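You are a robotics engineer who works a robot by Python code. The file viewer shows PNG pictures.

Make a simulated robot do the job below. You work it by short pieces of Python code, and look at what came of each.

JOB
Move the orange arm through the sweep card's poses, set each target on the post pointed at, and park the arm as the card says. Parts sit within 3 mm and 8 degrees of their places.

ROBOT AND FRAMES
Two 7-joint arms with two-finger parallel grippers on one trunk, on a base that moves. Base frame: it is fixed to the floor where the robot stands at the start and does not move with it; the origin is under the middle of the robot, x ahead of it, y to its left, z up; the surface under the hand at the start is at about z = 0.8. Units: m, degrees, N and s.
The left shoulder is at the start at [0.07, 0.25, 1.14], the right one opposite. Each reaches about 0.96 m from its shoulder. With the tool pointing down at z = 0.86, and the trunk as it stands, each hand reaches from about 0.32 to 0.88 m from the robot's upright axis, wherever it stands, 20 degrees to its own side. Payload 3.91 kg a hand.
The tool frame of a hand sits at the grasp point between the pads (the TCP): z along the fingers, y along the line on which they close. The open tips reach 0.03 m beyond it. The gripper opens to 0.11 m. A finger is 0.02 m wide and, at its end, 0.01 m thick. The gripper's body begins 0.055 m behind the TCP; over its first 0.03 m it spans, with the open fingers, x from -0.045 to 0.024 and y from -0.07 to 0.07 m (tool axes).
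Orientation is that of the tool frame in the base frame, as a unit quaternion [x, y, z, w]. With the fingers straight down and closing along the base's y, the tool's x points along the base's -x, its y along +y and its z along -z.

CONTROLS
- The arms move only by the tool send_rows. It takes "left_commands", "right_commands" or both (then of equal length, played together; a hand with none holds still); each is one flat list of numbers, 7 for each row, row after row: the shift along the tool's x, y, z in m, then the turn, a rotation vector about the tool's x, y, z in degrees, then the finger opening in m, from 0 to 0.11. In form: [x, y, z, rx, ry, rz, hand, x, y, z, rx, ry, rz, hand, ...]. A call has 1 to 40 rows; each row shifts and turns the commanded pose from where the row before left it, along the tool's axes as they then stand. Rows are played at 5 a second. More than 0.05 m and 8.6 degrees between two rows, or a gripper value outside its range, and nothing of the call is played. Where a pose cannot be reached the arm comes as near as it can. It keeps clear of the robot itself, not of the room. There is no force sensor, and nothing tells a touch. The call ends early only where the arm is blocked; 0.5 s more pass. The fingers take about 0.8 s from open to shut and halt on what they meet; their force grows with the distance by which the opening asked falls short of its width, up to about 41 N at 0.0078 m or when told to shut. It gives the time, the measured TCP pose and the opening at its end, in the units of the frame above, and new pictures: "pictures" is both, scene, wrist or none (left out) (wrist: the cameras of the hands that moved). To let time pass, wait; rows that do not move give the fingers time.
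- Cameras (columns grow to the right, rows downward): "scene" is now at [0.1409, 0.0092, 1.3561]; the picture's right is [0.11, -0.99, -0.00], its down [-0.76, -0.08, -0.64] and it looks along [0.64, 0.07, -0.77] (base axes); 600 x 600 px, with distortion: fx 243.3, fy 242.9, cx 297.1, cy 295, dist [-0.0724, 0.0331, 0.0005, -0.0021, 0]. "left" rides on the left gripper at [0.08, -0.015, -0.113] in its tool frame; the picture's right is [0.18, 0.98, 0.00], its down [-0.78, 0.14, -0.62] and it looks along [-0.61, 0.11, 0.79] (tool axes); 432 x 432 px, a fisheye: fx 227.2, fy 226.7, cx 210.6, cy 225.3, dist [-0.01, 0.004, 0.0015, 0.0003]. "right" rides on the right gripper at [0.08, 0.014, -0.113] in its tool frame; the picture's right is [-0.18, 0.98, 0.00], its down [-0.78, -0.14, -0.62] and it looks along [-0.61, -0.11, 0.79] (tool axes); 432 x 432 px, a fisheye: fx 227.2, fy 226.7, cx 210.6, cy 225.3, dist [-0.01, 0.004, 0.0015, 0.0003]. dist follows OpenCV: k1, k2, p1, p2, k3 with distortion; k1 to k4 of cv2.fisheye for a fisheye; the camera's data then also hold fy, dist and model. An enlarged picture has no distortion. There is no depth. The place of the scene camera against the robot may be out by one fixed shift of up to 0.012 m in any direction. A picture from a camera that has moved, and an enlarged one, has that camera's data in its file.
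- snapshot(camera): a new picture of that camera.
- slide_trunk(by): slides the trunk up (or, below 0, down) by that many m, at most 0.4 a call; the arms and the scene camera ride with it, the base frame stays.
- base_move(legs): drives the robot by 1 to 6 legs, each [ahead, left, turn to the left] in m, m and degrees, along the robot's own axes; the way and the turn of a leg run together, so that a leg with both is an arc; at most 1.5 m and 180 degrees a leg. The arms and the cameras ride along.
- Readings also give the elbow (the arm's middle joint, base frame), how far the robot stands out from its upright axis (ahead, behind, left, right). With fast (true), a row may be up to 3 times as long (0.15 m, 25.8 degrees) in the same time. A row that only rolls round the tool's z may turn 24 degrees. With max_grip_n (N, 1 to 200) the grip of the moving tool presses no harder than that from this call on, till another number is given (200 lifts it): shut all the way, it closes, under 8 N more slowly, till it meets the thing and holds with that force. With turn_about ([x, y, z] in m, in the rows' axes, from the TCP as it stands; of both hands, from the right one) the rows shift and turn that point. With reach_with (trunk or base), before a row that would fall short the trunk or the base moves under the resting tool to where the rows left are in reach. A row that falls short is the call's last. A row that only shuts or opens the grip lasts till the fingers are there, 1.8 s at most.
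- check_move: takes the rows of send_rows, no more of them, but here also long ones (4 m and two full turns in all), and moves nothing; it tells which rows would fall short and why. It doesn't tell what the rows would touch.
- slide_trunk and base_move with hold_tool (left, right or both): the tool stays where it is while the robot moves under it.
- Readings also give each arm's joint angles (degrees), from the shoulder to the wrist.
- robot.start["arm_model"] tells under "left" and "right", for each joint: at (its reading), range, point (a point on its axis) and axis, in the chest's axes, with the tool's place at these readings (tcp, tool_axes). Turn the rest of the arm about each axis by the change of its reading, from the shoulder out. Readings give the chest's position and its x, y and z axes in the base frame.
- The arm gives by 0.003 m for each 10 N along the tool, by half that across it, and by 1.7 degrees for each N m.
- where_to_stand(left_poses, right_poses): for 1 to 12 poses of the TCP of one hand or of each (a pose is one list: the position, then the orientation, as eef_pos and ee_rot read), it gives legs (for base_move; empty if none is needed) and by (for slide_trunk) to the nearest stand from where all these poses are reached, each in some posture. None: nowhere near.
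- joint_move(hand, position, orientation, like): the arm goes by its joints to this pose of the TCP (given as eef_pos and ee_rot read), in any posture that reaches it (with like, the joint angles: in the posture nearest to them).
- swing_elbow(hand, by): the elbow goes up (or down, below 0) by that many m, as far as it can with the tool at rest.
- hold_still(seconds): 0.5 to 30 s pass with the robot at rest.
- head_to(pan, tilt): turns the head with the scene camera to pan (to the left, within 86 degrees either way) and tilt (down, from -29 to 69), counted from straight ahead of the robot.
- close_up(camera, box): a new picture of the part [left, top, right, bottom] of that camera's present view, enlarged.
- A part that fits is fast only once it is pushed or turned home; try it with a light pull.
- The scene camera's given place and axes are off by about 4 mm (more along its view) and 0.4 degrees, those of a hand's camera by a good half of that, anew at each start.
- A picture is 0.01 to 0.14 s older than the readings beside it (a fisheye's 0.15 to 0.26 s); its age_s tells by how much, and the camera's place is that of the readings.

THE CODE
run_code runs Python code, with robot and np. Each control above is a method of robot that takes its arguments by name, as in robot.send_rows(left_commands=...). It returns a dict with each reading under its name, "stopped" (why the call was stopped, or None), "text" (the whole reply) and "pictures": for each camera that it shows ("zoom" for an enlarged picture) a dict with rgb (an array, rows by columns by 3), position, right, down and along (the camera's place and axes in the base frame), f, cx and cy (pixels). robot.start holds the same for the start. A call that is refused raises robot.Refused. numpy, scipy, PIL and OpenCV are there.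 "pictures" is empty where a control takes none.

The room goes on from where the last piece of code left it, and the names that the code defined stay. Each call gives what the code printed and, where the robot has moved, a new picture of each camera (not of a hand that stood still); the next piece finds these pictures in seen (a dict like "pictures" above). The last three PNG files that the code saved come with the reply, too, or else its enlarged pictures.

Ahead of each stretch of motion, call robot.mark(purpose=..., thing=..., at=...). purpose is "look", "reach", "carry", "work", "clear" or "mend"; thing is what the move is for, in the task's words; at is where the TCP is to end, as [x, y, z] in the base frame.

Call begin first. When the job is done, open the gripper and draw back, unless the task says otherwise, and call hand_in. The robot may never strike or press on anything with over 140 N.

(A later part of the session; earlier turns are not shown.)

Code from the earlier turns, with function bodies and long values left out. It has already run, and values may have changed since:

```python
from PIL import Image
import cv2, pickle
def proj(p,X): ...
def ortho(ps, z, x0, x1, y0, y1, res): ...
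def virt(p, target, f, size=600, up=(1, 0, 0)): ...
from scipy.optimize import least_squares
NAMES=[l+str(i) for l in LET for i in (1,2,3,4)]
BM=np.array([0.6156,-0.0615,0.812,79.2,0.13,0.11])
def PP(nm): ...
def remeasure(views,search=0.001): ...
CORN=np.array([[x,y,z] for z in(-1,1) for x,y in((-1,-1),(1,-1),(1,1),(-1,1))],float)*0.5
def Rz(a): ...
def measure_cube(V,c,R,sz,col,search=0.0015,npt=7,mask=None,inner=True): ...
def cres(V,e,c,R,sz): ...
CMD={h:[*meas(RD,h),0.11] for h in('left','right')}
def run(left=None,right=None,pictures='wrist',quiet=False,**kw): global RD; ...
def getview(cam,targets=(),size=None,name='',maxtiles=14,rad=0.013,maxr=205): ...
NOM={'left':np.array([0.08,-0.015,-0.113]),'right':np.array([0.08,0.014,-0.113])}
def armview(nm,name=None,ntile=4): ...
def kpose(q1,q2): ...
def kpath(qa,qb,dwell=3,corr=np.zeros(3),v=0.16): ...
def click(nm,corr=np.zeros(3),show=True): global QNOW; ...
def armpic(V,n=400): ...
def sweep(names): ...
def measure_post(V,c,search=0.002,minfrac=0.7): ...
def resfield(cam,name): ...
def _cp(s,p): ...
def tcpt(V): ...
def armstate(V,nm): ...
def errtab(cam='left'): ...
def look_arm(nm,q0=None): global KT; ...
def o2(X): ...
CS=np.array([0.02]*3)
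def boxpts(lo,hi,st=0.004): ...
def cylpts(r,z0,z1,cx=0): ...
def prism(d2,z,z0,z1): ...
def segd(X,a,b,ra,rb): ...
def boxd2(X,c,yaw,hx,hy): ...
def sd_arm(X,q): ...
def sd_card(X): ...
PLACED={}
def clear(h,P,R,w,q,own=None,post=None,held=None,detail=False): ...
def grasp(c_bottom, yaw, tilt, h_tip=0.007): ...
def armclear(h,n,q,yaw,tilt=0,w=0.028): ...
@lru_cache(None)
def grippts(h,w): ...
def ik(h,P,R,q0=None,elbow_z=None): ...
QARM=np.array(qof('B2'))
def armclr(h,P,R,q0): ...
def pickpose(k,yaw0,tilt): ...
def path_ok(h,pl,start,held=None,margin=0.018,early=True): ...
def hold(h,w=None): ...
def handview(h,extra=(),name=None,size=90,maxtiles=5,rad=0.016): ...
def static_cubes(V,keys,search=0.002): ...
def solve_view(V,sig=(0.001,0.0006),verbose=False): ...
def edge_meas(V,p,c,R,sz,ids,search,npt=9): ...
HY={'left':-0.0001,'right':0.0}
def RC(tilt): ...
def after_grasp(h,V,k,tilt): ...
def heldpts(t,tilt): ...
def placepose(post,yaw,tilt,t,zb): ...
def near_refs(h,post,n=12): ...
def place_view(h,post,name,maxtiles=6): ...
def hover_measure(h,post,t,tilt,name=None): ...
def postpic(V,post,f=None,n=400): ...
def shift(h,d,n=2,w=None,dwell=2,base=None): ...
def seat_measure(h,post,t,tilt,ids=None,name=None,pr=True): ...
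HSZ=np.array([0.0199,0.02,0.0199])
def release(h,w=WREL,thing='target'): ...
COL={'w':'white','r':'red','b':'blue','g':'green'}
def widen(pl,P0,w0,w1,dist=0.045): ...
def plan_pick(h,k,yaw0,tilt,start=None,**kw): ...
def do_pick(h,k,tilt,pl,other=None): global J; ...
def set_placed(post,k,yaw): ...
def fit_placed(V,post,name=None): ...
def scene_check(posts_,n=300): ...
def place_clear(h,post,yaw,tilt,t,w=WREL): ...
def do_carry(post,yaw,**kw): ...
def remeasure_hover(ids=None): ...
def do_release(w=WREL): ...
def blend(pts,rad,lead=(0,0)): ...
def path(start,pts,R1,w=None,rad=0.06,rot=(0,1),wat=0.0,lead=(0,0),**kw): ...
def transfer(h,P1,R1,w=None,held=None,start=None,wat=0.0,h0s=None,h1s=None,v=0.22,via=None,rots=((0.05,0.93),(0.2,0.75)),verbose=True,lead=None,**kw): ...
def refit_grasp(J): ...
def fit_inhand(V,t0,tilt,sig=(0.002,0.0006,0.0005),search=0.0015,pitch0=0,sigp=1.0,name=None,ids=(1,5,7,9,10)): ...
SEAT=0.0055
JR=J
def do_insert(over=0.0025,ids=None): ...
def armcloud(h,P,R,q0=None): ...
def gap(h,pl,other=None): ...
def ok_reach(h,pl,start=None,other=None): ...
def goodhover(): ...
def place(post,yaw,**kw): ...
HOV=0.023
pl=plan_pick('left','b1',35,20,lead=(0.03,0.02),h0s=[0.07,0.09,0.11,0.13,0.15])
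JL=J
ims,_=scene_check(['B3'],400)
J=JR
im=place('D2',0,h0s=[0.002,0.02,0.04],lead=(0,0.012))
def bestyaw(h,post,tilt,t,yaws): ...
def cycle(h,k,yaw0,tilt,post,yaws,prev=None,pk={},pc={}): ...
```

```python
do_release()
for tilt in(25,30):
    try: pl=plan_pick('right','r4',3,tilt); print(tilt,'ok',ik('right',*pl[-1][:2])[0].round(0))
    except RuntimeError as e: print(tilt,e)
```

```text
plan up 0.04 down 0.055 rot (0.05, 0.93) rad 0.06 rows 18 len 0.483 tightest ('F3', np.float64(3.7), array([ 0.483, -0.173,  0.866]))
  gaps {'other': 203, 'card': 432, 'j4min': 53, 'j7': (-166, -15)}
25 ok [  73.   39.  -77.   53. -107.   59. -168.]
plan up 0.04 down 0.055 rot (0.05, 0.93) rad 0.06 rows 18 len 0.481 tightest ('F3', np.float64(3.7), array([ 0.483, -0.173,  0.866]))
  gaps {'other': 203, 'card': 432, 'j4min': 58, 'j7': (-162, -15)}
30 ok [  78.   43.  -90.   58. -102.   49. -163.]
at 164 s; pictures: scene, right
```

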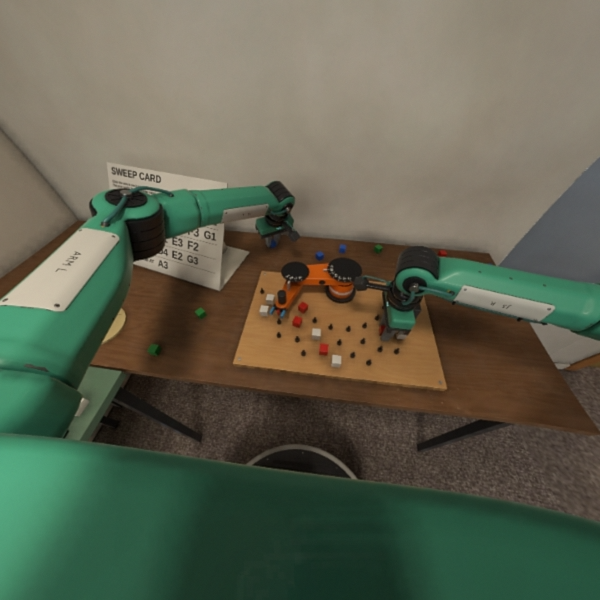

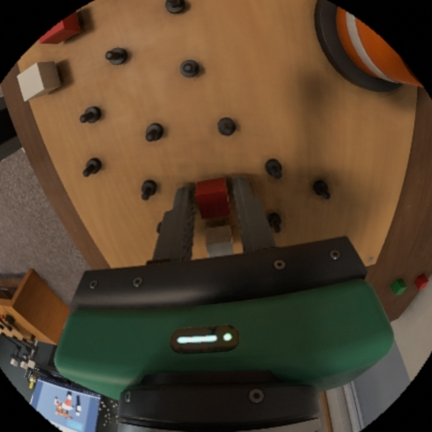

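```python
cycle('right','r4',3,25,'G1',(0,-90,-45),prev='F3')
```

```text
plan up 0.04 down 0.055 rot (0.05, 0.93) rad 0.06 rows 18 len 0.483 tightest ('F3', np.float64(3.7), array([ 0.483, -0.173,  0.866]))
  gaps {'other': 203, 'card': 432, 'j4min': 53, 'j7': (-166, -15)}
r4 t 169.0 w 0.0187 read-cmd [ 0.8  0.5 -1.7] prior [ 1.17 -0.55 25.51] fit [-0.14 -0.19 26.51] pitch 0.19 {1: (0.15, 53), 5: (0.43, 31), 7: (0.13, 59), 10: (-0.06, 47)} q [78.7, 40.8, -89.0, 55.1, -99.1, 55.3, -166.0]
  F3 r3 ('off mm', [0.3, -0.2, 0.0], 'lean', [0.1, -0.3], 'yaw', np.float64(-90.8), [np.float64(0.89)])
{0: (9.3, 'F2'), -90: (8.9, 'F3'), -45: (7.7, 'F2')}
room at post (np.float64(9.3), 'F2')
plan up 0.04 down 0.04 rot (0.05, 0.93) rad 0.12 rows 15 len 0.493 tightest ('G1', np.float64(3.6), array([ 0.424, -0.2  ,  0.872]))
  gaps {'other': 290, 'card': 519, 'j4min': 55, 'j7': (-166, -89)}
G1 hover t 173.1 seen-cmd [-2.4  1.2  2.4] [ 0.28 -0.1  -0.08] posts 10 rms 0.07 extra [-0.7  0.3 -0.3] t [-0.11 -0.19 26.55] pitch 0.09 | foot-post mm [-2.39  1.33 25.35] lean [-0.  -0.3] {1: (0.09, 40), 5: (0.17, 32), 7: (0.1, 108), 10: (-0.03, 37)}
  good True
G1 seen-cmd [-1.3  1.   4.3] read-cmd [-0.4  1.   4.8] posts 9 t [-0.16 -0.21 26.67] pitch 0.2 | foot-post mm [ 1.33 -0.25  4.89] lean [-0.1 -0.3] {1: 0.06, 7: 0.06, 10: -0.03} chest 1.1419
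  seated True
at 175 s; pictures: scene, right, b.png, a.png
```

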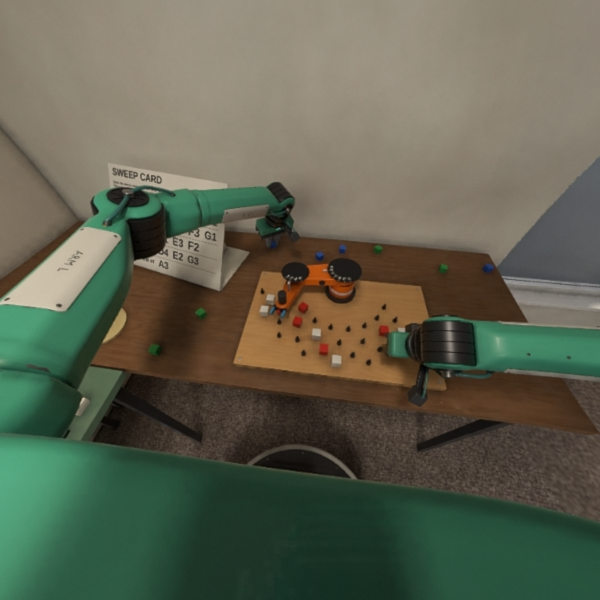

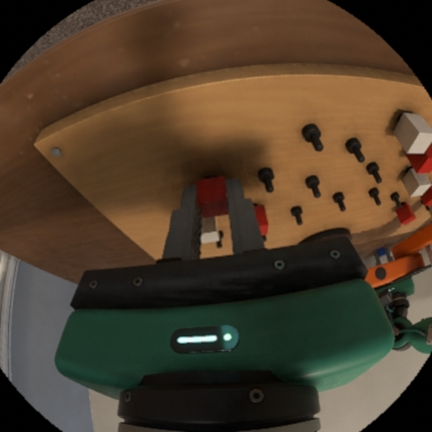

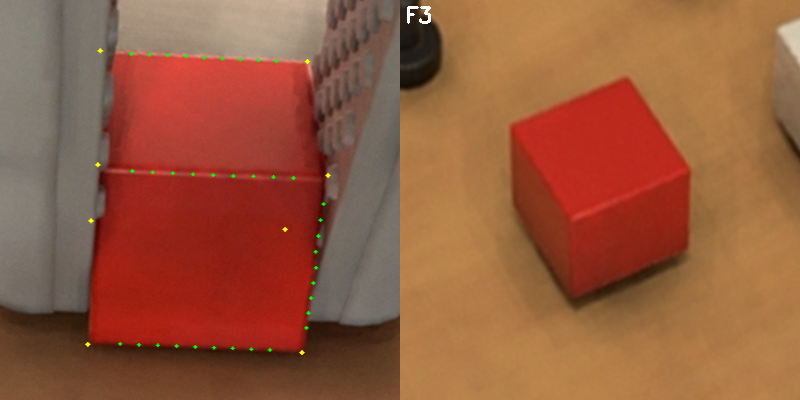

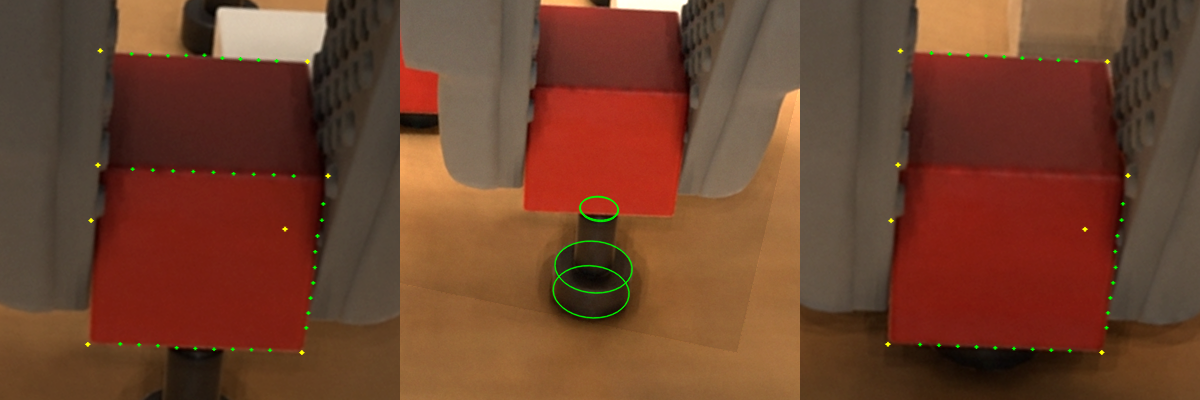

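```python
_fit_inhand=fit_inhand
def fit_inhand(V,t0,tilt,**kw):
    global HSZ
    s=0.0199-0.0002*min(tilt,25)/20; HSZ=np.array([s,0.02,s]); return _fit_inhand(V,t0,tilt,**kw)
do_release()
pl=plan_pick('right','b4',-71,20); do_pick('right','b4',20,pl); JR=J
ims,_=scene_check(['G1'],400); Image.fromarray(np.hstack([J['im'],ims[0]])).save('a.png')
JL['t']=refit_grasp(JL)['t']
print({y:place_clear('left','B4',y,20,JL['t']) for y in (0,15,30,45,60,75,90)})
```

```text
plan up 0.07 down 0.055 rot (0.05, 0.93) rad 0.12 rows 17 len 0.575 tightest ('G1', np.float64(3.8), array([ 0.425, -0.201,  0.871]))
  gaps {'other': 317, 'card': 520, 'j4min': 37, 'j7': (-104, -90)}
b4 t 180.0 w 0.0193 read-cmd [ 0.2 -2.7 -2. ] prior [ 2.8   0.71 24.06] fit [ 2.13  0.08 24.33] pitch 0.15 {1: (0.02, 55), 5: (-0.06, 18), 7: (0.03, 69), 10: (-0.01, 45)} q [79.0, 38.2, -88.3, 39.2, -111.4, 74.4, -103.0]
  G1 r4 ('off mm', [0.2, -0.2, 0.2], 'lean', [0.7, 0.0], 'yaw', np.float64(-1.6), [np.float64(0.9)])
grasp [ 3.84206342 -0.5        27.69393739] [ 2.49095884 -0.48937666 28.17544876] {1: (np.float64(0.04), 52), 5: (np.float64(0.47), 26), 7: (np.float64(-0.01), 68), 9: (np.float64(-0.01), 49)}
{0: (np.float64(6.8), 'B3'), 15: (np.float64(8.6), 'B3'), 30: (np.float64(8.1), 'B3'), 45: (np.float64(5.8), 'B3'), 60: (np.float64(9.4), 'C3'), 75: (np.float64(10.2), 'C3'), 90: (np.float64(3.1), 'arm')}
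at 180 s; pictures: scene, right, a.png
```

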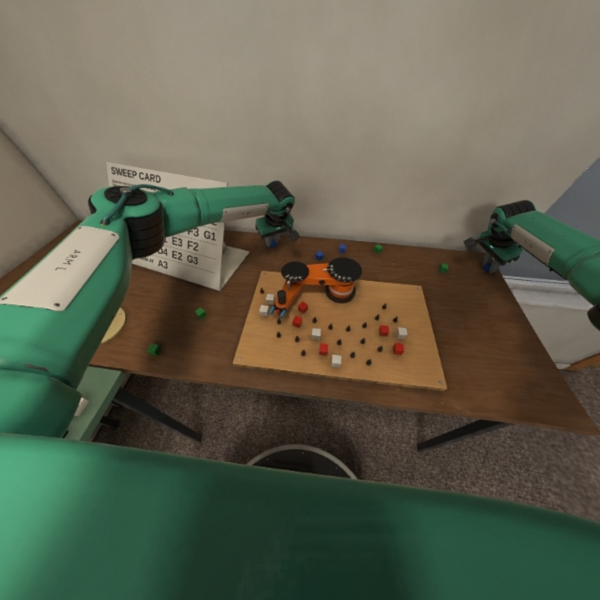

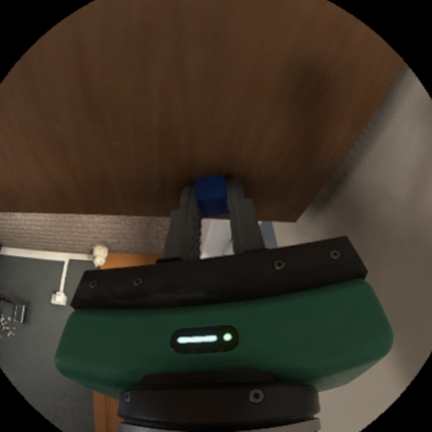

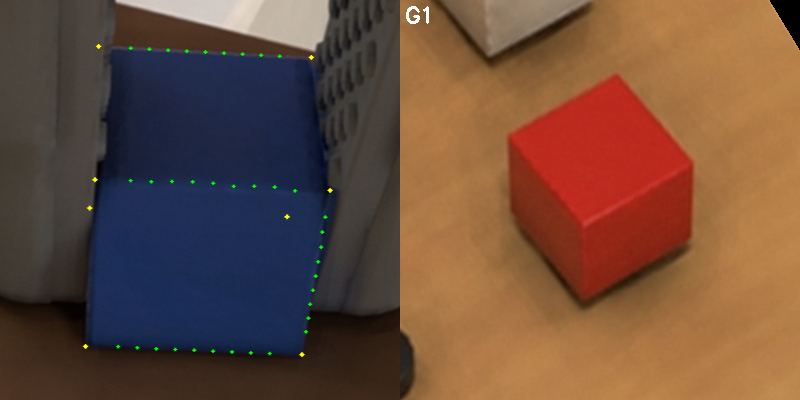

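```python
J=JL
im=place('B4',20,lead=(0.01,0.015)); Image.fromarray(im).save('a.png')
```

```text
room at post (np.float64(8.7), 'B3')
plan up 0.07 down 0.13 rot (0.05, 0.93) rad 0.12 rows 15 len 0.489 tightest ('arm', np.float64(18.3), array([0.64 , 0.077, 0.959]))
  gaps {'other': 260, 'card': 26, 'j4min': 53, 'j7': (-103, -64)}
B4 hover t 183.5 seen-cmd [1.6 0.8 1.8] [-0.    0.37  0.25] posts 12 rms 0.09 extra [-0.   1.2 -0.7] t [ 2.65 -0.5  28.18] pitch 0.13 | foot-post mm [ 1.21  0.76 24.72] lean [0.5 0. ] {1: (0.07, 57), 5: (-0.07, 30), 7: (0.1, 63), 9: (-0.02, 56)}
  good True
B4 seen-cmd [1.5 0.3 4.5] read-cmd [2.1 0.8 4.6] posts 11 t [ 2.69 -0.46 28.19] pitch -0.01 | foot-post mm [ 0.09 -0.4   5.73] lean [ 0. -0.] {1: 0.02, 7: 0.07, 9: 0.03} chest 1.1419
  seated True
at 185 s; pictures: scene, left, a.png
```

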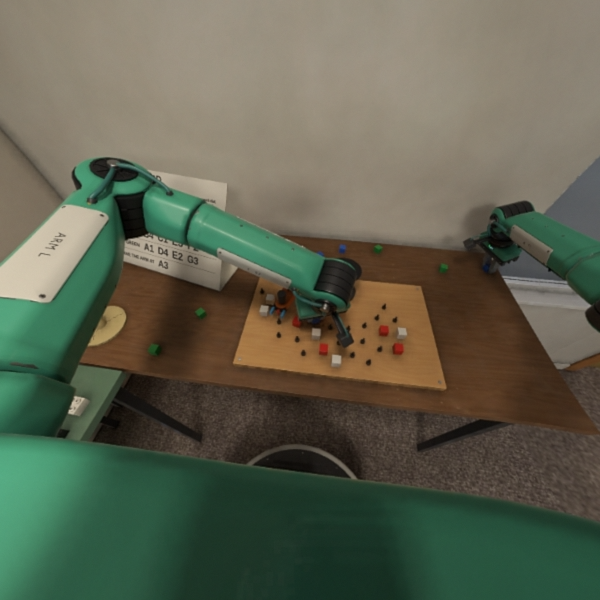

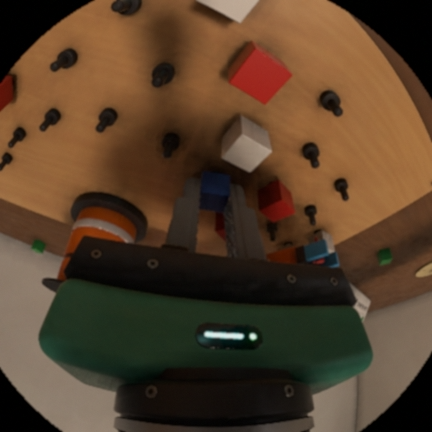

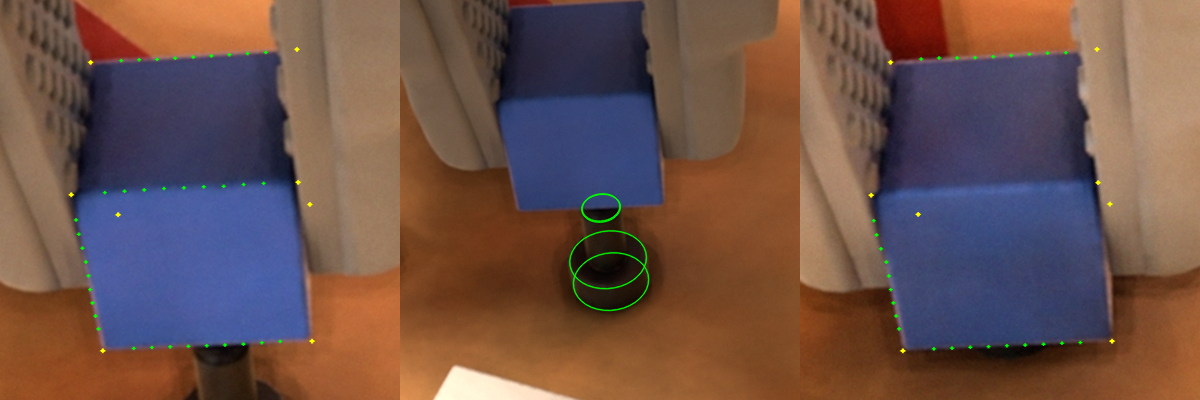

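```python
do_release(0.028)
cycle('left','b2',40,0,'C1',(0,-10,10),prev='B4',pk=dict(lead=(0.02,0.02)),pc=dict(lead=(0.01,0.03)))
```

```text
plan up 0.11 down 0.13 rot (0.05, 0.93) rad 0.12 rows 14 len 0.432 tightest ('B4', np.float64(3.7), array([0.495, 0.001, 0.855]))
  gaps {'other': 258, 'card': 128, 'j4min': 33, 'j7': (-104, -62)}
b2 t 189.5 w 0.0194 read-cmd [ 2.   1.6 -0.5] prior [ 2.52 -0.12 26.51] fit [ 1.63 -0.53 26.54] pitch -0.36 {1: (0.03, 45), 5: (-0.08, 61), 7: (0.02, 59), 9: (-0.0, 53)} q [83.6, -2.7, -99.2, 34.4, -86.3, 79.8, -102.5]
  B4 b1 ('off mm', [0.1, -0.2, 0.2], 'lean', [0.2, -0.1], 'yaw', np.float64(18.9), [np.float64(0.59)])
{0: (5.1, 'arm'), -10: (4.6, 'arm'), 10: (4.4, 'arm')}
room at post (np.float64(5.1), 'arm')
plan up 0.11 down 0.11 rot (0.05, 0.93) rad 0.12 rows 15 len 0.476 tightest ('arm', np.float64(6.7), array([0.45 , 0.09 , 0.902]))
  gaps {'other': 294, 'card': 126, 'j4min': 33, 'j7': (-103, -93)}
C1 hover t 193.9 seen-cmd [ 1.4 -1.1 -2.2] [-0.05  0.29  0.44] posts 10 rms 0.07 extra [ 0.4  0.  -1.1] t [ 1.64 -0.61 26.59] pitch 0.03 | foot-post mm [ 1.18 -1.23 20.8 ] lean [0.3 0. ] {1: (0.05, 84), 5: (0.5, 37), 7: (0.13, 42), 9: (0.01, 42)}
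  good True
C1 seen-cmd [ 0.9 -0.9  0.1] read-cmd [ 1.3 -1.   0.1] posts 9 t [ 1.63 -0.64 26.7 ] pitch -0.45 | foot-post mm [-0.22  0.12  5.15] lean [-0.5  0.1] {1: 0.09, 7: 0.1, 9: 0.03} chest 1.1399
  seated True
at 196 s; pictures: scene, left, b.png, a.png
```

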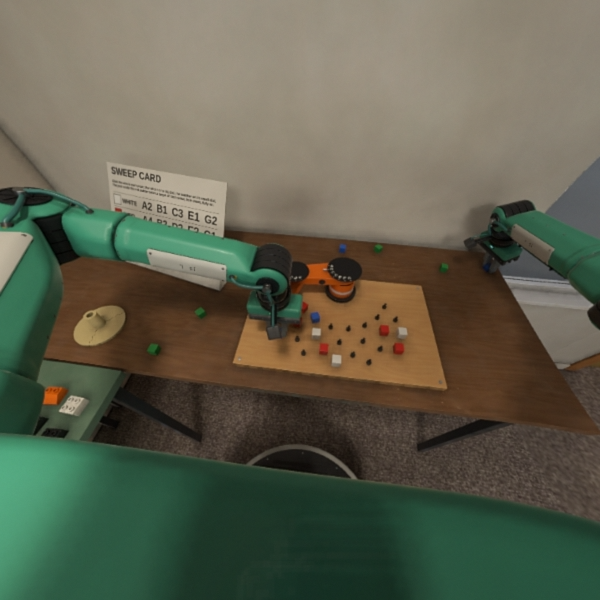

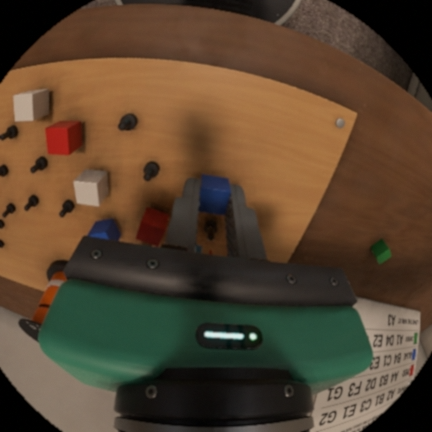

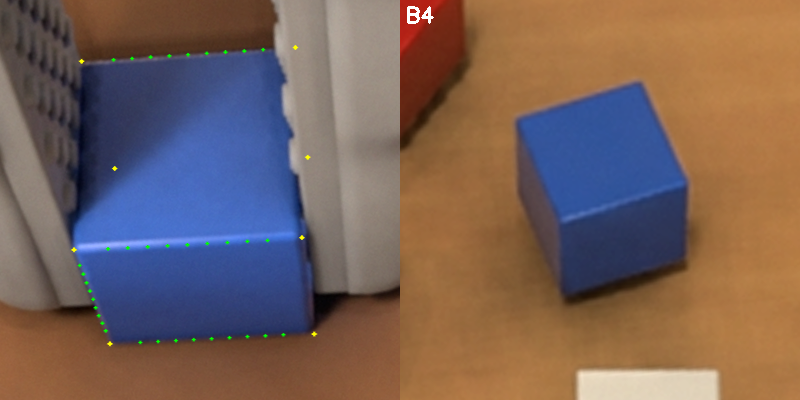

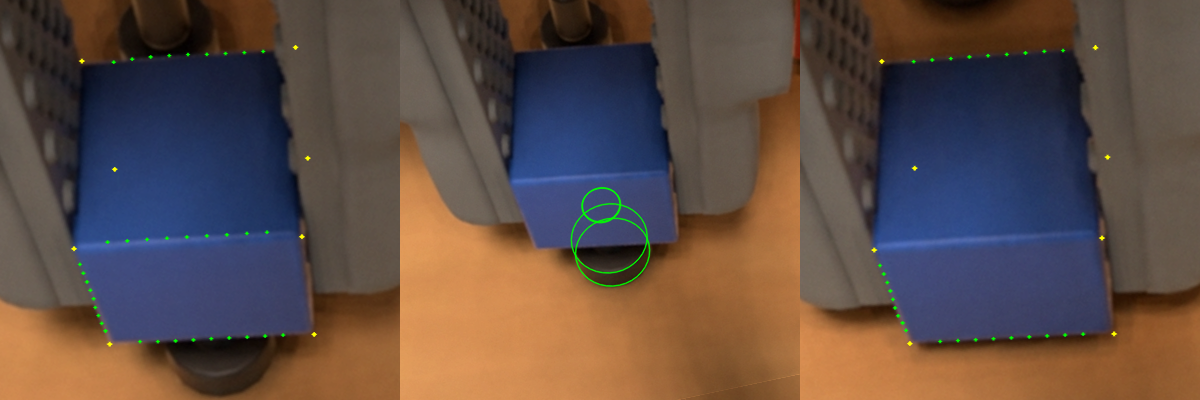

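```python
do_release(0.028)
pl=plan_pick('left','g3',54,0,lead=(0.02,0.02)); do_pick('left','g3',0,pl); JL=J
ims,_=scene_check(['C1'],400); Image.fromarray(np.hstack([J['im'],ims[0]])).save('b.png')
J=JR
im=place('E3',bestyaw('right','E3',20,J['t'],(-90,0,-71)),lead=(0.008,0.012)); Image.fromarray(im).save('a.png')
```

```text
plan up 0.09 down 0.055 rot (0.05, 0.93) rad 0.12 rows 13 len 0.322 tightest ('arm', np.float64(6.1), array([0.451, 0.096, 0.897]))
  gaps {'other': 347, 'card': 138, 'j4min': 115, 'j7': (-94, -72)}
g3 t 199.6 w 0.0192 read-cmd [-3.4  1.  -0.1] prior [-1.26 -3.46 26.88] fit [-0.74  0.28 26.91] pitch -0.25 {1: (0.04, 35), 5: (0.03, 62), 7: (0.03, 37), 9: (-0.04, 64)} q [87.8, 62.7, -105.7, 116.4, -98.8, 74.8, -70.9]
  C1 b2 ('off mm', [-0.1, 0.5, -0.6], 'lean', [-0.2, -0.0], 'yaw', np.float64(0.5), [np.float64(0.78)])
{-90: (15.2, 'E2'), 0: (11.2, 'F2'), -71: (13.8, 'E4')}
room at post (np.float64(15.2), 'E2')
plan up 0.04 down 0.04 rot (0.05, 0.93) rad 0.12 rows 17 len 0.592 tightest ('E3', np.float64(3.6), array([ 0.454, -0.113,  0.871]))
  gaps {'other': 151, 'card': 337, 'j4min': 37, 'j7': (-104, 0)}
E3 hover t 204.1 seen-cmd [ 0.9  2.7 -1.7] [-0.04  0.15 -0.24] posts 9 rms 0.09 extra [ 0.7  0.5 -2.4] t [ 2.45 -0.04 24.24] pitch 0.03 | foot-post mm [ 0.65  2.99 21.3 ] lean [0.1 0. ] {1: (0.02, 50), 5: (0.02, 27), 7: (0.04, 121), 10: (-0.01, 40)}
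  good False
at 204 s; pictures: scene, right, left, b.png, a.png
```

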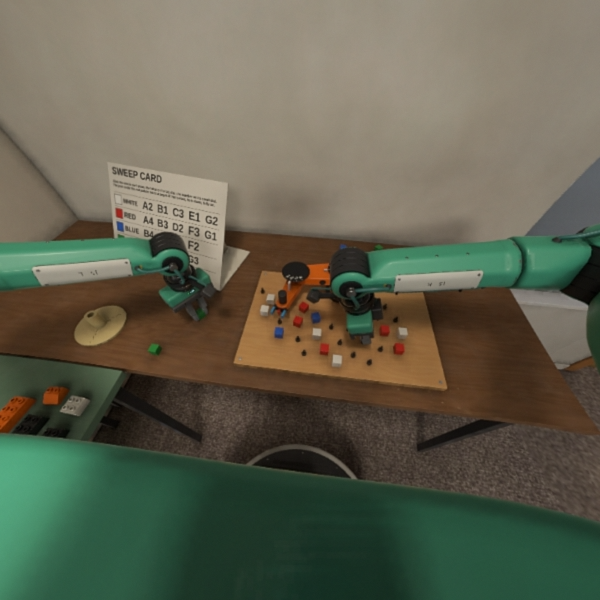

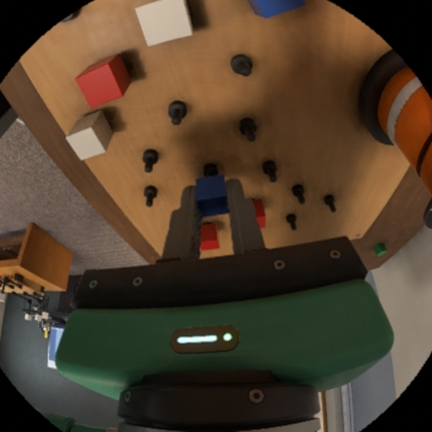

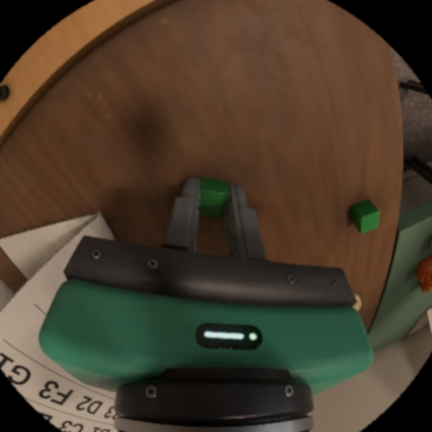

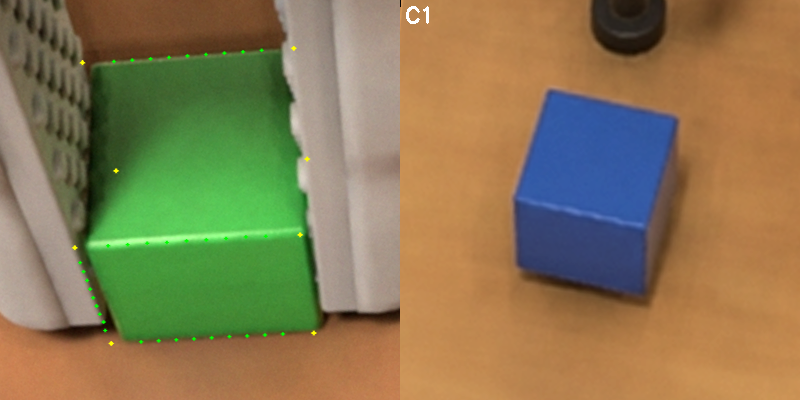

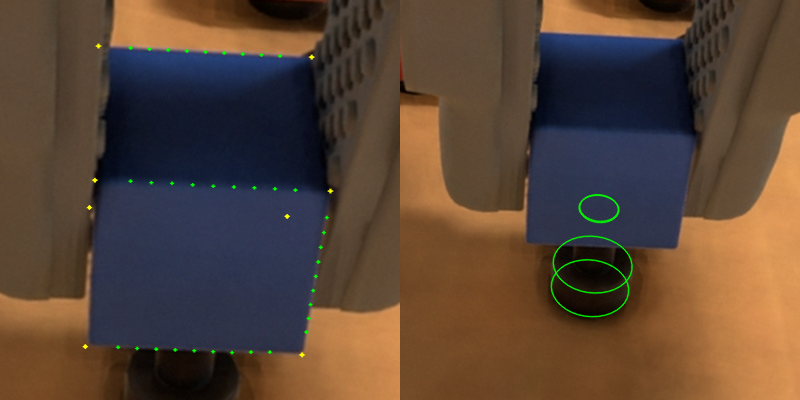

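```python
im=do_insert(); Image.fromarray(im).save('a.png')
```

```text
E3 seen-cmd [ 1.5  0.  12.7] read-cmd [ 1.1 -0.4 13.2] posts 9 t [ 2.42 -0.12 24.3 ] pitch 0.05 | foot-post mm [ 0.64 -3.13 17.39] lean [0.  0.7] {1: 0.04, 7: 0.05, 10: -0.01} chest 1.1407
  seated False
at 206 s; pictures: scene, right, a.png
```

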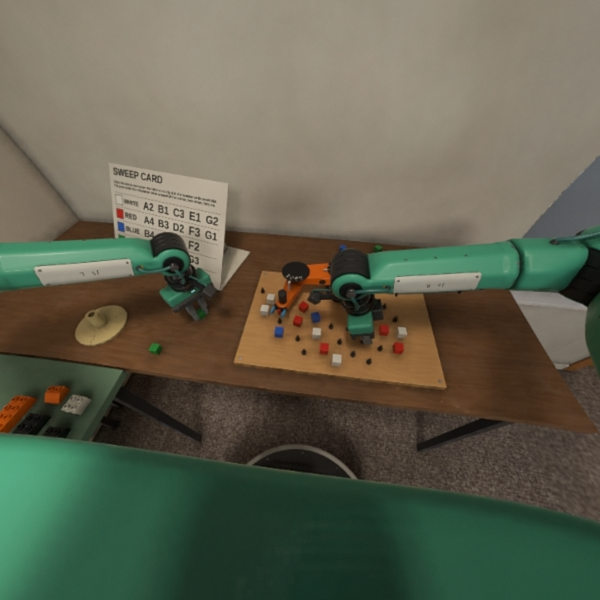

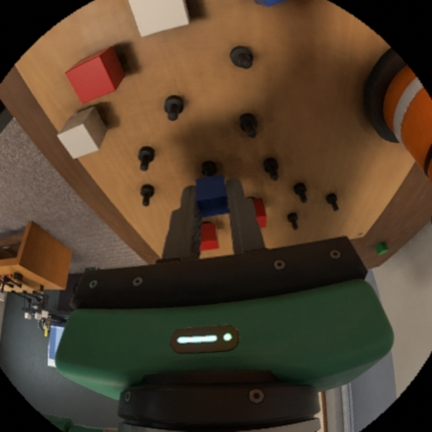

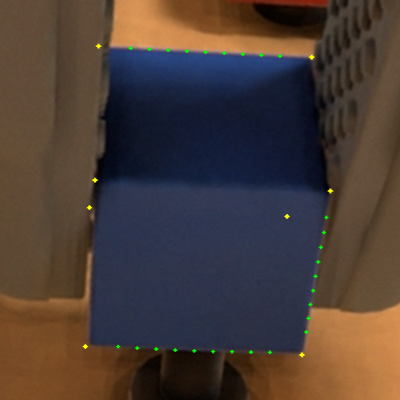

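```python
robot.mark(purpose='mend',thing='blue target on post E3',at=(CMD['right'][0]+[-0.0006,0.0031,0.0175]).round(4).tolist())
P,R,w=hold('right')
pl=[(P+np.array(d),R,w) for d in([0,0,0.005],[0,0,0.012],[-0.0002,0.001,0.0165],[-0.0006,0.0031,0.0178])]
run(right=pl+[pl[-1]]*3,pictures='none')
im=remeasure_hover(); print(goodhover()); Image.fromarray(im).save('a.png')
```

```text
right t 207.5 n 7 at [ 0.4539 -0.1144  0.8677] err mm [ 1.6 -1.2 -3. ] deg [-0.11  0.22 -0.26] w 0.0193 q [88.0, 26.7, -102.8, 116.3, -97.2, 98.6, 1.6] chest z 1.141
E3 hover t 207.5 seen-cmd [ 2.4 -0.1 -2.4] [-0.05  0.08 -0.23] posts 9 rms 0.1 extra [-0.3 -0.6  0.3] t [ 2.42 -0.07 24.26] pitch 0.04 | foot-post mm [ 0.91  0.32 20.12] lean [0.1 0. ] {1: (0.01, 43), 5: (0.02, 25), 7: (0.04, 116), 10: (-0.01, 38)}
True
at 208 s; pictures: scene, a.png
```

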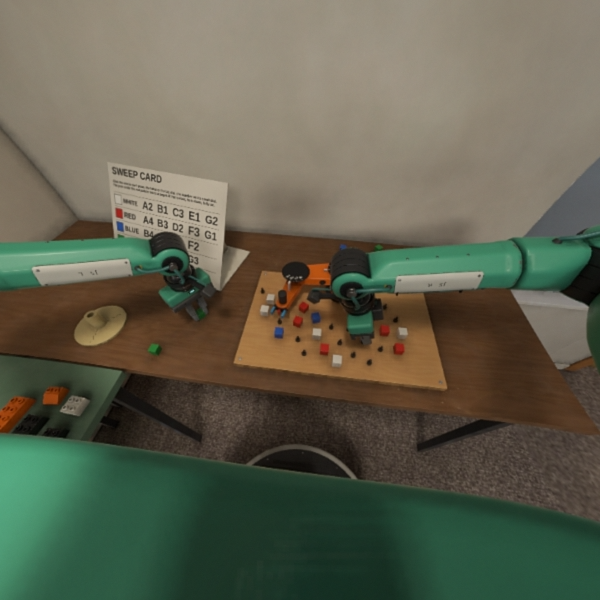

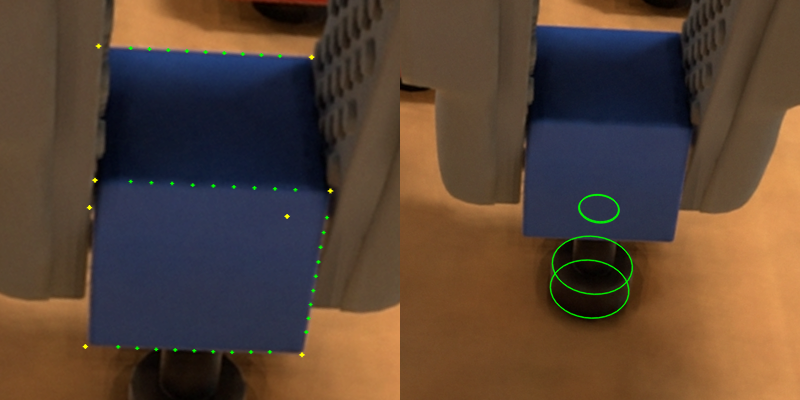

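```python
def do_carry(post,yaw,**kw):
    h,t,tilt=J['h'],J['t'],J['tilt']; J['post']=post; J['yaw']=yaw
    c=place_clear(h,post,yaw,tilt,t); print('room at post',c)
    if c[0]<3.5: raise RuntimeError('tight')
    P,R=placepose(post,yaw,tilt,t,HOV); pl=transfer(h,P,R,held=heldpts(t,tilt),ramp=0.9,**kw); ok_reach(h,pl+[(placepose(post,yaw,tilt,t,0.002)[0],R,0.0)])
    robot.mark(purpose='carry',thing=COL[J['k'][0]]+' target to post '+post,at=placepose(post,yaw,tilt,t,SEAT)[0].round(4).tolist())
    run(**{h:pl+[pl[-1]]*4},pictures='both',quiet=True)
    return remeasure_hover()
im=do_insert(); Image.fromarray(im).save('a.png')
```

```text
E3 seen-cmd [2.9 0.  0.1] read-cmd [ 2.4 -1.1 -0.9] posts 9 t [ 2.45 -0.08 24.27] pitch 0.04 | foot-post mm [0.55 0.06 5.48] lean [-0.   0.1] {1: 0.0, 7: 0.03, 10: 0.0} chest 1.1425
  seated True
at 209 s; pictures: scene, right, a.png
```

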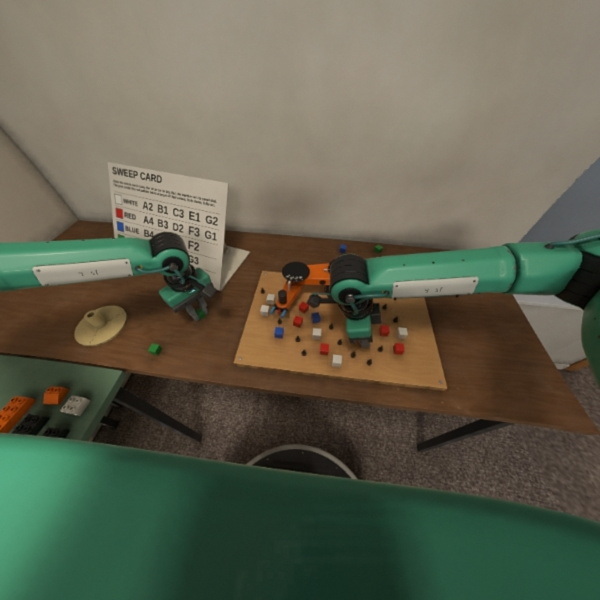

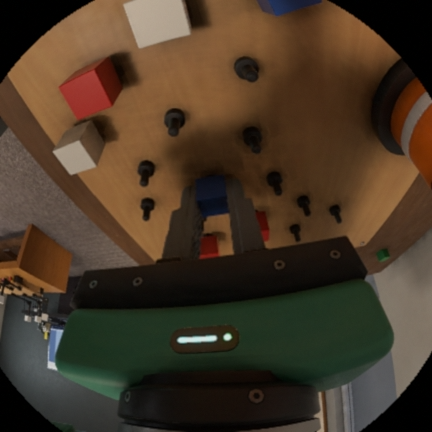

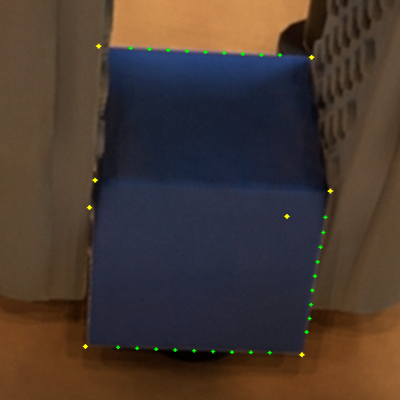

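```python
def _fit_inhand(V,t0,tilt,sig=(0.002,0.0006,0.0005),search=0.0015,pitch0=0,sigp=1.0,name=None,ids=(1,5,7,9,10)):
    P,R=tcpt(V); x0=np.r_[t0,pitch0*1e-3]; x0[1]=HY[V.cam]; x=x0.copy()
    def pose(x): return P+R@x[:3],R@RC(tilt+x[3]*1e3)
    p=V.best(pose(x)[0],0.011)
    for sr,ii in ((search,[i for i in ids if i<8]),(0.0005,ids)):
        e=edge_meas(V,p,*pose(x),HSZ,ii,sr); w=np.clip(e['con']/15,0.02,1)/0.0004*np.where(e['ID']==5,0.3,1)
        up=R.T@np.array([0,0,1.]); fw=np.cross([0,1,0],up)
        def f(x):
            d=x-x0; return np.r_[cres(V,e,*pose(x),HSZ)*w,d[:3]@fw/sig[0],d[1]/0.00015,d[:3]@up/sig[2],d[3]/(sigp*1e-3)]
        s=least_squares(f,x,loss='soft_l1',f_scale=0.7,x_scale=1e-3); x=s.x
    r=cres(V,e,*pose(x),HSZ); info={k:(round(1000*np.median(r[e['ID']==k]),2),int(np.median(e['con'][e['ID']==k]))) for k in ids}
    c,Rc=pose(x); q=virt(V.pics()[:1]+[p],c,1700,400,up=R@[-1,0,0]); g=200/max(np.percentile(q['rgb'],99),80); im=np.clip(q['rgb']*g,0,255).astype(np.uint8)
    for u in proj(q,e['E']): cv2.circle(im,tuple((u*16).astype(int)),20,(0,255,0),-1,cv2.LINE_AA,4)
    for u in proj(q,c+(CORN*HSZ)@Rc.T): cv2.circle(im,tuple((u*16).astype(int)),30,(255,255,0),-1,cv2.LINE_AA,4)
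    return dict(t=x[:3],pitch=x[3]*1e3,c=c,R=Rc,info=info,im=im,q=q)
HY['right']=-0.00005
JL['t']=refit_grasp(JL)['t']
do_release()
cycle('right','b3',-7,10,'F2',(0,-90,-45),prev='E3',pk=dict(lead=(0.015,0.025)),pc=dict(lead=(0.015,0.012)))
```

```text
grasp [-1.25606841 -0.5        26.88421843] [-0.89366995 -0.62644408 27.11066133] {1: (np.float64(0.02), 35), 5: (np.float64(-0.05), 57), 7: (np.float64(0.04), 35), 9: (np.float64(0.08), 36)}
plan up 0.11 down 0.13 rot (0.05, 0.93) rad 0.12 rows 17 len 0.52 tightest ('E3', np.float64(3.9), array([ 0.453, -0.114,  0.852]))
  gaps {'other': 152, 'card': 265, 'j4min': 37, 'j7': (-137, 0)}
b3 t 214.1 w 0.0191 read-cmd [2.3 0.1 1.2] prior [ 2.9  -0.37 27.7 ] fit [ 2.46 -0.17 27.82] pitch 0.15 {1: (0.07, 56), 5: (0.28, 47), 7: (0.09, 76), 10: (-0.07, 63)} q [83.1, 4.4, -97.1, 38.9, -95.4, 72.3, -136.0]
  E3 b4 ('off mm', [0.2, 0.4, 0.1], 'lean', [0.2, 0.0], 'yaw', np.float64(-91.9), [np.float64(0.59)])
{0: (5.7, 'G1'), -90: (11.8, 'F3'), -45: (3.9, 'G1')}
room at post (np.float64(11.8), 'F3')
plan up 0.13 down 0.09 rot (0.05, 0.93) rad 0.12 rows 18 len 0.526 tightest ('arm', np.float64(19.9), array([ 0.641, -0.111,  0.965]))
  gaps {'other': 216, 'card': 268, 'j4min': 37, 'j7': (-137, -4)}
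F2 hover t 218.6 seen-cmd [-1.3 -2.   1.7] [-0.09 -0.02  0.12] posts 8 rms 0.08 extra [ 1.   0.4 -0.7] t [ 2.61 -0.13 27.81] pitch 0.09 | foot-post mm [-1.23 -1.91 24.71] lean [-0.  0.] {1: (0.01, 45), 5: (0.29, 27), 7: (0.08, 76), 10: (-0.04, 57)}
  good True
F2 seen-cmd [-0.5 -1.5  4.3] read-cmd [-0.5 -1.   5.1] posts 8 t [ 2.68 -0.22 27.78] pitch -0.05 | foot-post mm [0.58 0.32 5.59] lean [0.2 0.5] {1: 0.04, 7: 0.02, 10: -0.1} chest 1.1369
  seated True
at 220 s; pictures: scene, right, b.png, a.png
```

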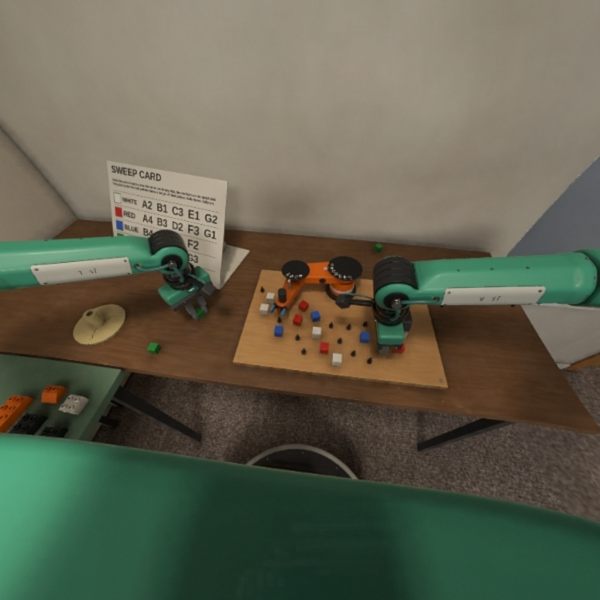

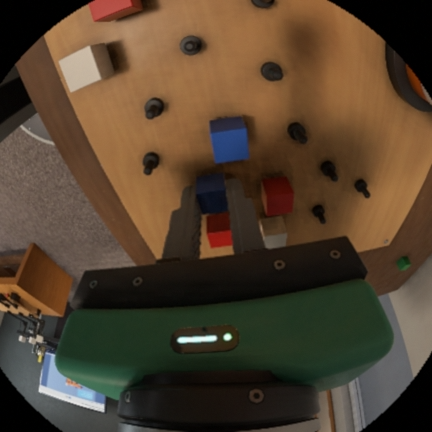

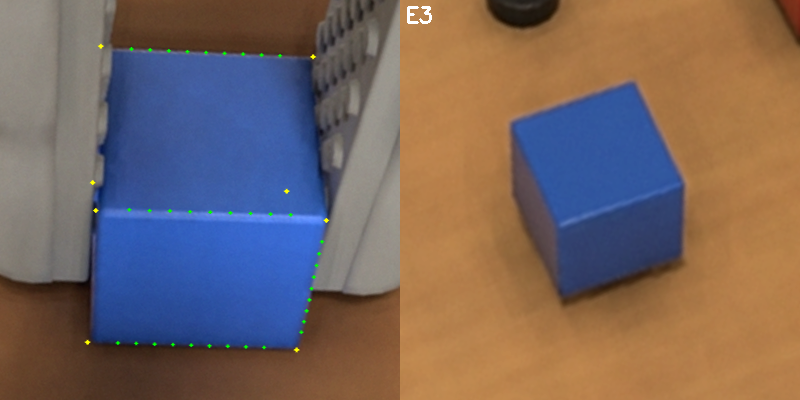

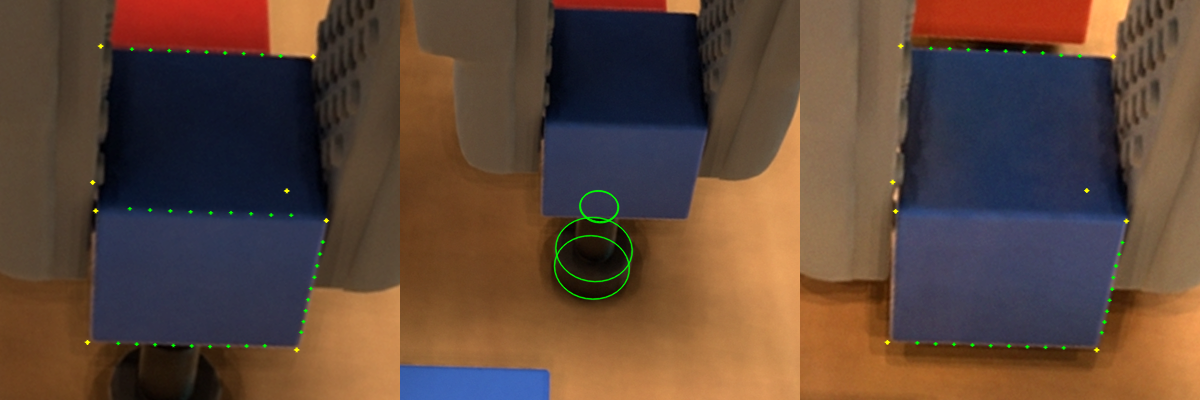

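```python
do_release()
pl=plan_pick('right','g2',-16,0); do_pick('right','g2',0,pl); JR=J
PC={}
def register(V,posts_):
    for post in posts_:
        k,yaw=PLACED[post]; x=np.r_[PP(post)[:2],yaw*1e-3]; x0=x.copy(); zc=BM[2]+SEAT+0.01; pose=lambda x:(np.r_[x[:2],zc],Rz(x[2]*1e3)); ok=True
        for sr in(0.0015,0.0008):
            e=measure_cube(V,*pose(x),CS,k[0],sr)
            if e is None or e['frac']<0.5: ok=False; break
            x=least_squares(lambda x:np.r_[cres(V,e,*pose(x),CS)/0.0003,(x-x0)/[0.001,0.001,0.005]],x,loss='soft_l1',x_scale=1e-3).x
        if ok: PC[post]=pose(x); print(post,(1000*(x-x0)).round(1).tolist(),end='; ')
    print()
def scene_all():
    V=getview('scene',[PP(p)+[0,0,0.012] for p in NAMES],rad=0.02,maxtiles=8); V.skip=set(PLACED); remeasure([V],0.003); solve_view(V); return V
VS=scene_all(); print(len(VS.E),VS.extra); register(VS,list(PLACED))
def place_view(h,post,name,maxtiles=7):
    P,R=CMD[h][:2]; foot=P+0.5*R@NOM[h]; ns=near_refs(h,post,9)
    cs=sorted([k for k in PC if k!=post],key=lambda k:np.linalg.norm((PP(k)-foot)[:2]))[:6]
    tg=[PP(n)+[0,0,0.008] for n in ns]+[PC[k][0] for k in cs]; tg.sort(key=lambda X:np.linalg.norm((X-foot)[:2]))
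    V=handview(h,[PP(post)+[0,0,0.008]]+tg,name=name,size=100,maxtiles=maxtiles,rad=0.018); V.skip=set(PLACED)|{post}
    for sr,sig in((0.004,(0.002,0.0015)),(0.001,(0.001,0.001))):
        remeasure([V],sr); V.C=[]
        for k in cs:
            e=measure_cube(V,*PC[k],CS,PLACED[k][0][0],min(sr,0.002))
            if e is not None and e['frac']>0.65: V.C.append((*PC[k],e,k))
        solve_view(V,sig=sig)
    print('  refs',list(V.E),[c[3] for c in V.C]); return V
def goodhover():
    f=J['f']; V=J['VH']
    return len(V.E)+len(V.C)>=4 and V.rms<0.2 and all(abs(v[0])<0.27 or v[1]<15 for a,v in f['info'].items() if a!=5) and np.linalg.norm(f['t']-J['t'])<0.0009 and np.linalg.norm(V.extra[3:])<0.0021 and np.abs(J['off'][:2]).max()<0.005 and J['off'][2]>0.0185
Image.fromarray(ortho(VS.pics(),BM[2]+0.0255,0.34,0.66,-0.3,0.2,0.0005)).save('a.png')
```

```text
plan up 0.055 down 0.055 rot (0.05, 0.93) rad 0.12 rows 16 len 0.471 tightest ('F3', np.float64(10.1), array([ 0.442, -0.161,  0.88 ]))
  gaps {'other': 216, 'card': 412, 'j4min': 49, 'j7': (-151, -4)}
g2 t 226.0 w 0.0189 read-cmd [ 0.2  0.3 -2.9] prior [ 0.02 -0.46 24.12] fit [ 1.47 -0.07 24.55] pitch -0.47 {1: (0.11, 37), 5: (0.43, 31), 7: (0.18, 56), 10: (-0.02, 39)} q [84.3, 36.7, -98.7, 50.5, -85.4, 77.5, -149.6]
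13 [-0.00009412  0.00024284  0.00000457  0.00014257 -0.00002814 -0.00017188]
A2 [0.2, -0.1, 0.1]; B1 [-0.5, 0.4, 0.2]; C3 [0.2, 0.4, 0.3]; E1 [0.3, -0.3, -1.8]; G2 [0.0, 0.4, 0.0]; A4 [0.1, -0.6, 1.1]; B3 [0.3, -0.5, 0.8]; D2 [-0.4, -0.1, -0.8]; F3 [0.3, -0.2, -0.4]; G1 [0.4, -0.4, -1.5]; B4 [0.2, -0.3, -0.2]; C1 [-0.4, 0.3, 1.3]; E3 [0.3, 0.4, -1.1]; F2 [0.3, 0.4, 0.1];
at 226 s; pictures: scene, right, a.png
```

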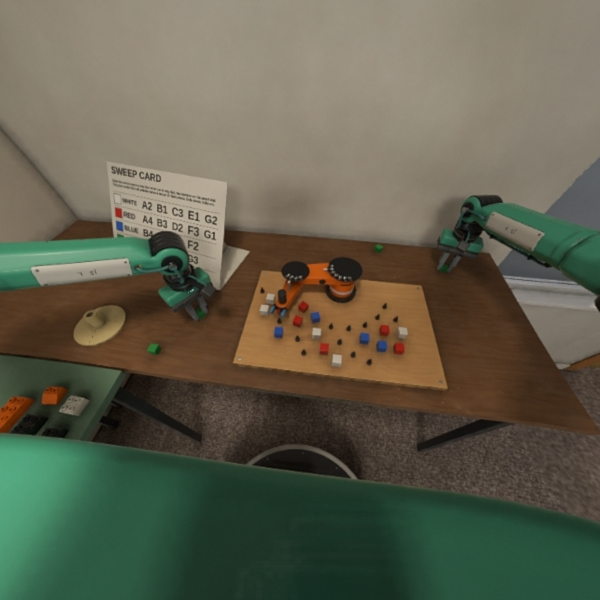

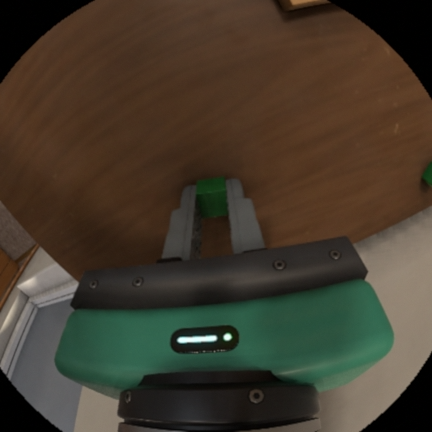

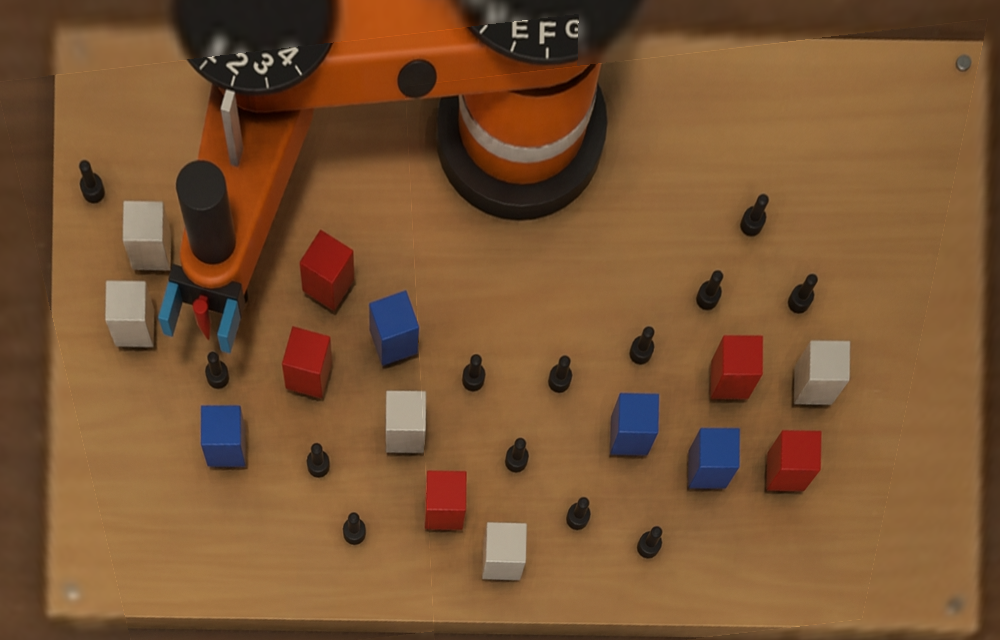

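```python
J=JL
im=place('A1',bestyaw('left','A1',0,J['t'],(90,75,60)),lead=(0.008,0.015)); Image.fromarray(im).save('a.png')
```

```text
{90: (11.3, 'A2'), 75: (17.1, 'A2'), 60: (17.5, 'arm')}
room at post (np.float64(11.3), 'A2')
plan up 0.04 down 0.04 rot (0.05, 0.93) rad 0.12 rows 11 len 0.23 tightest ('A1', np.float64(3.6), array([0.585, 0.16 , 0.875]))
  gaps {'other': 377, 'card': 101, 'j4min': 99, 'j7': (-72, -28)}
  refs ['C2', 'D1'] ['B3']
A1 hover t 229.1 seen-cmd [-1.4  0.1 -0.9] [-0.06 -0.01  0.23] posts 2 rms 0.15 extra [ 0.1  1.3 -0.1] t [-0.89 -0.63 27.21] pitch -0.55 | foot-post mm [-1.35  0.21 22.04] lean [-0.  -0.5] {1: (0.08, 54), 5: (-0.0, 24), 7: (0.15, 66), 9: (0.1, 28)}
  good False
at 229 s; pictures: scene, left, a.png
```

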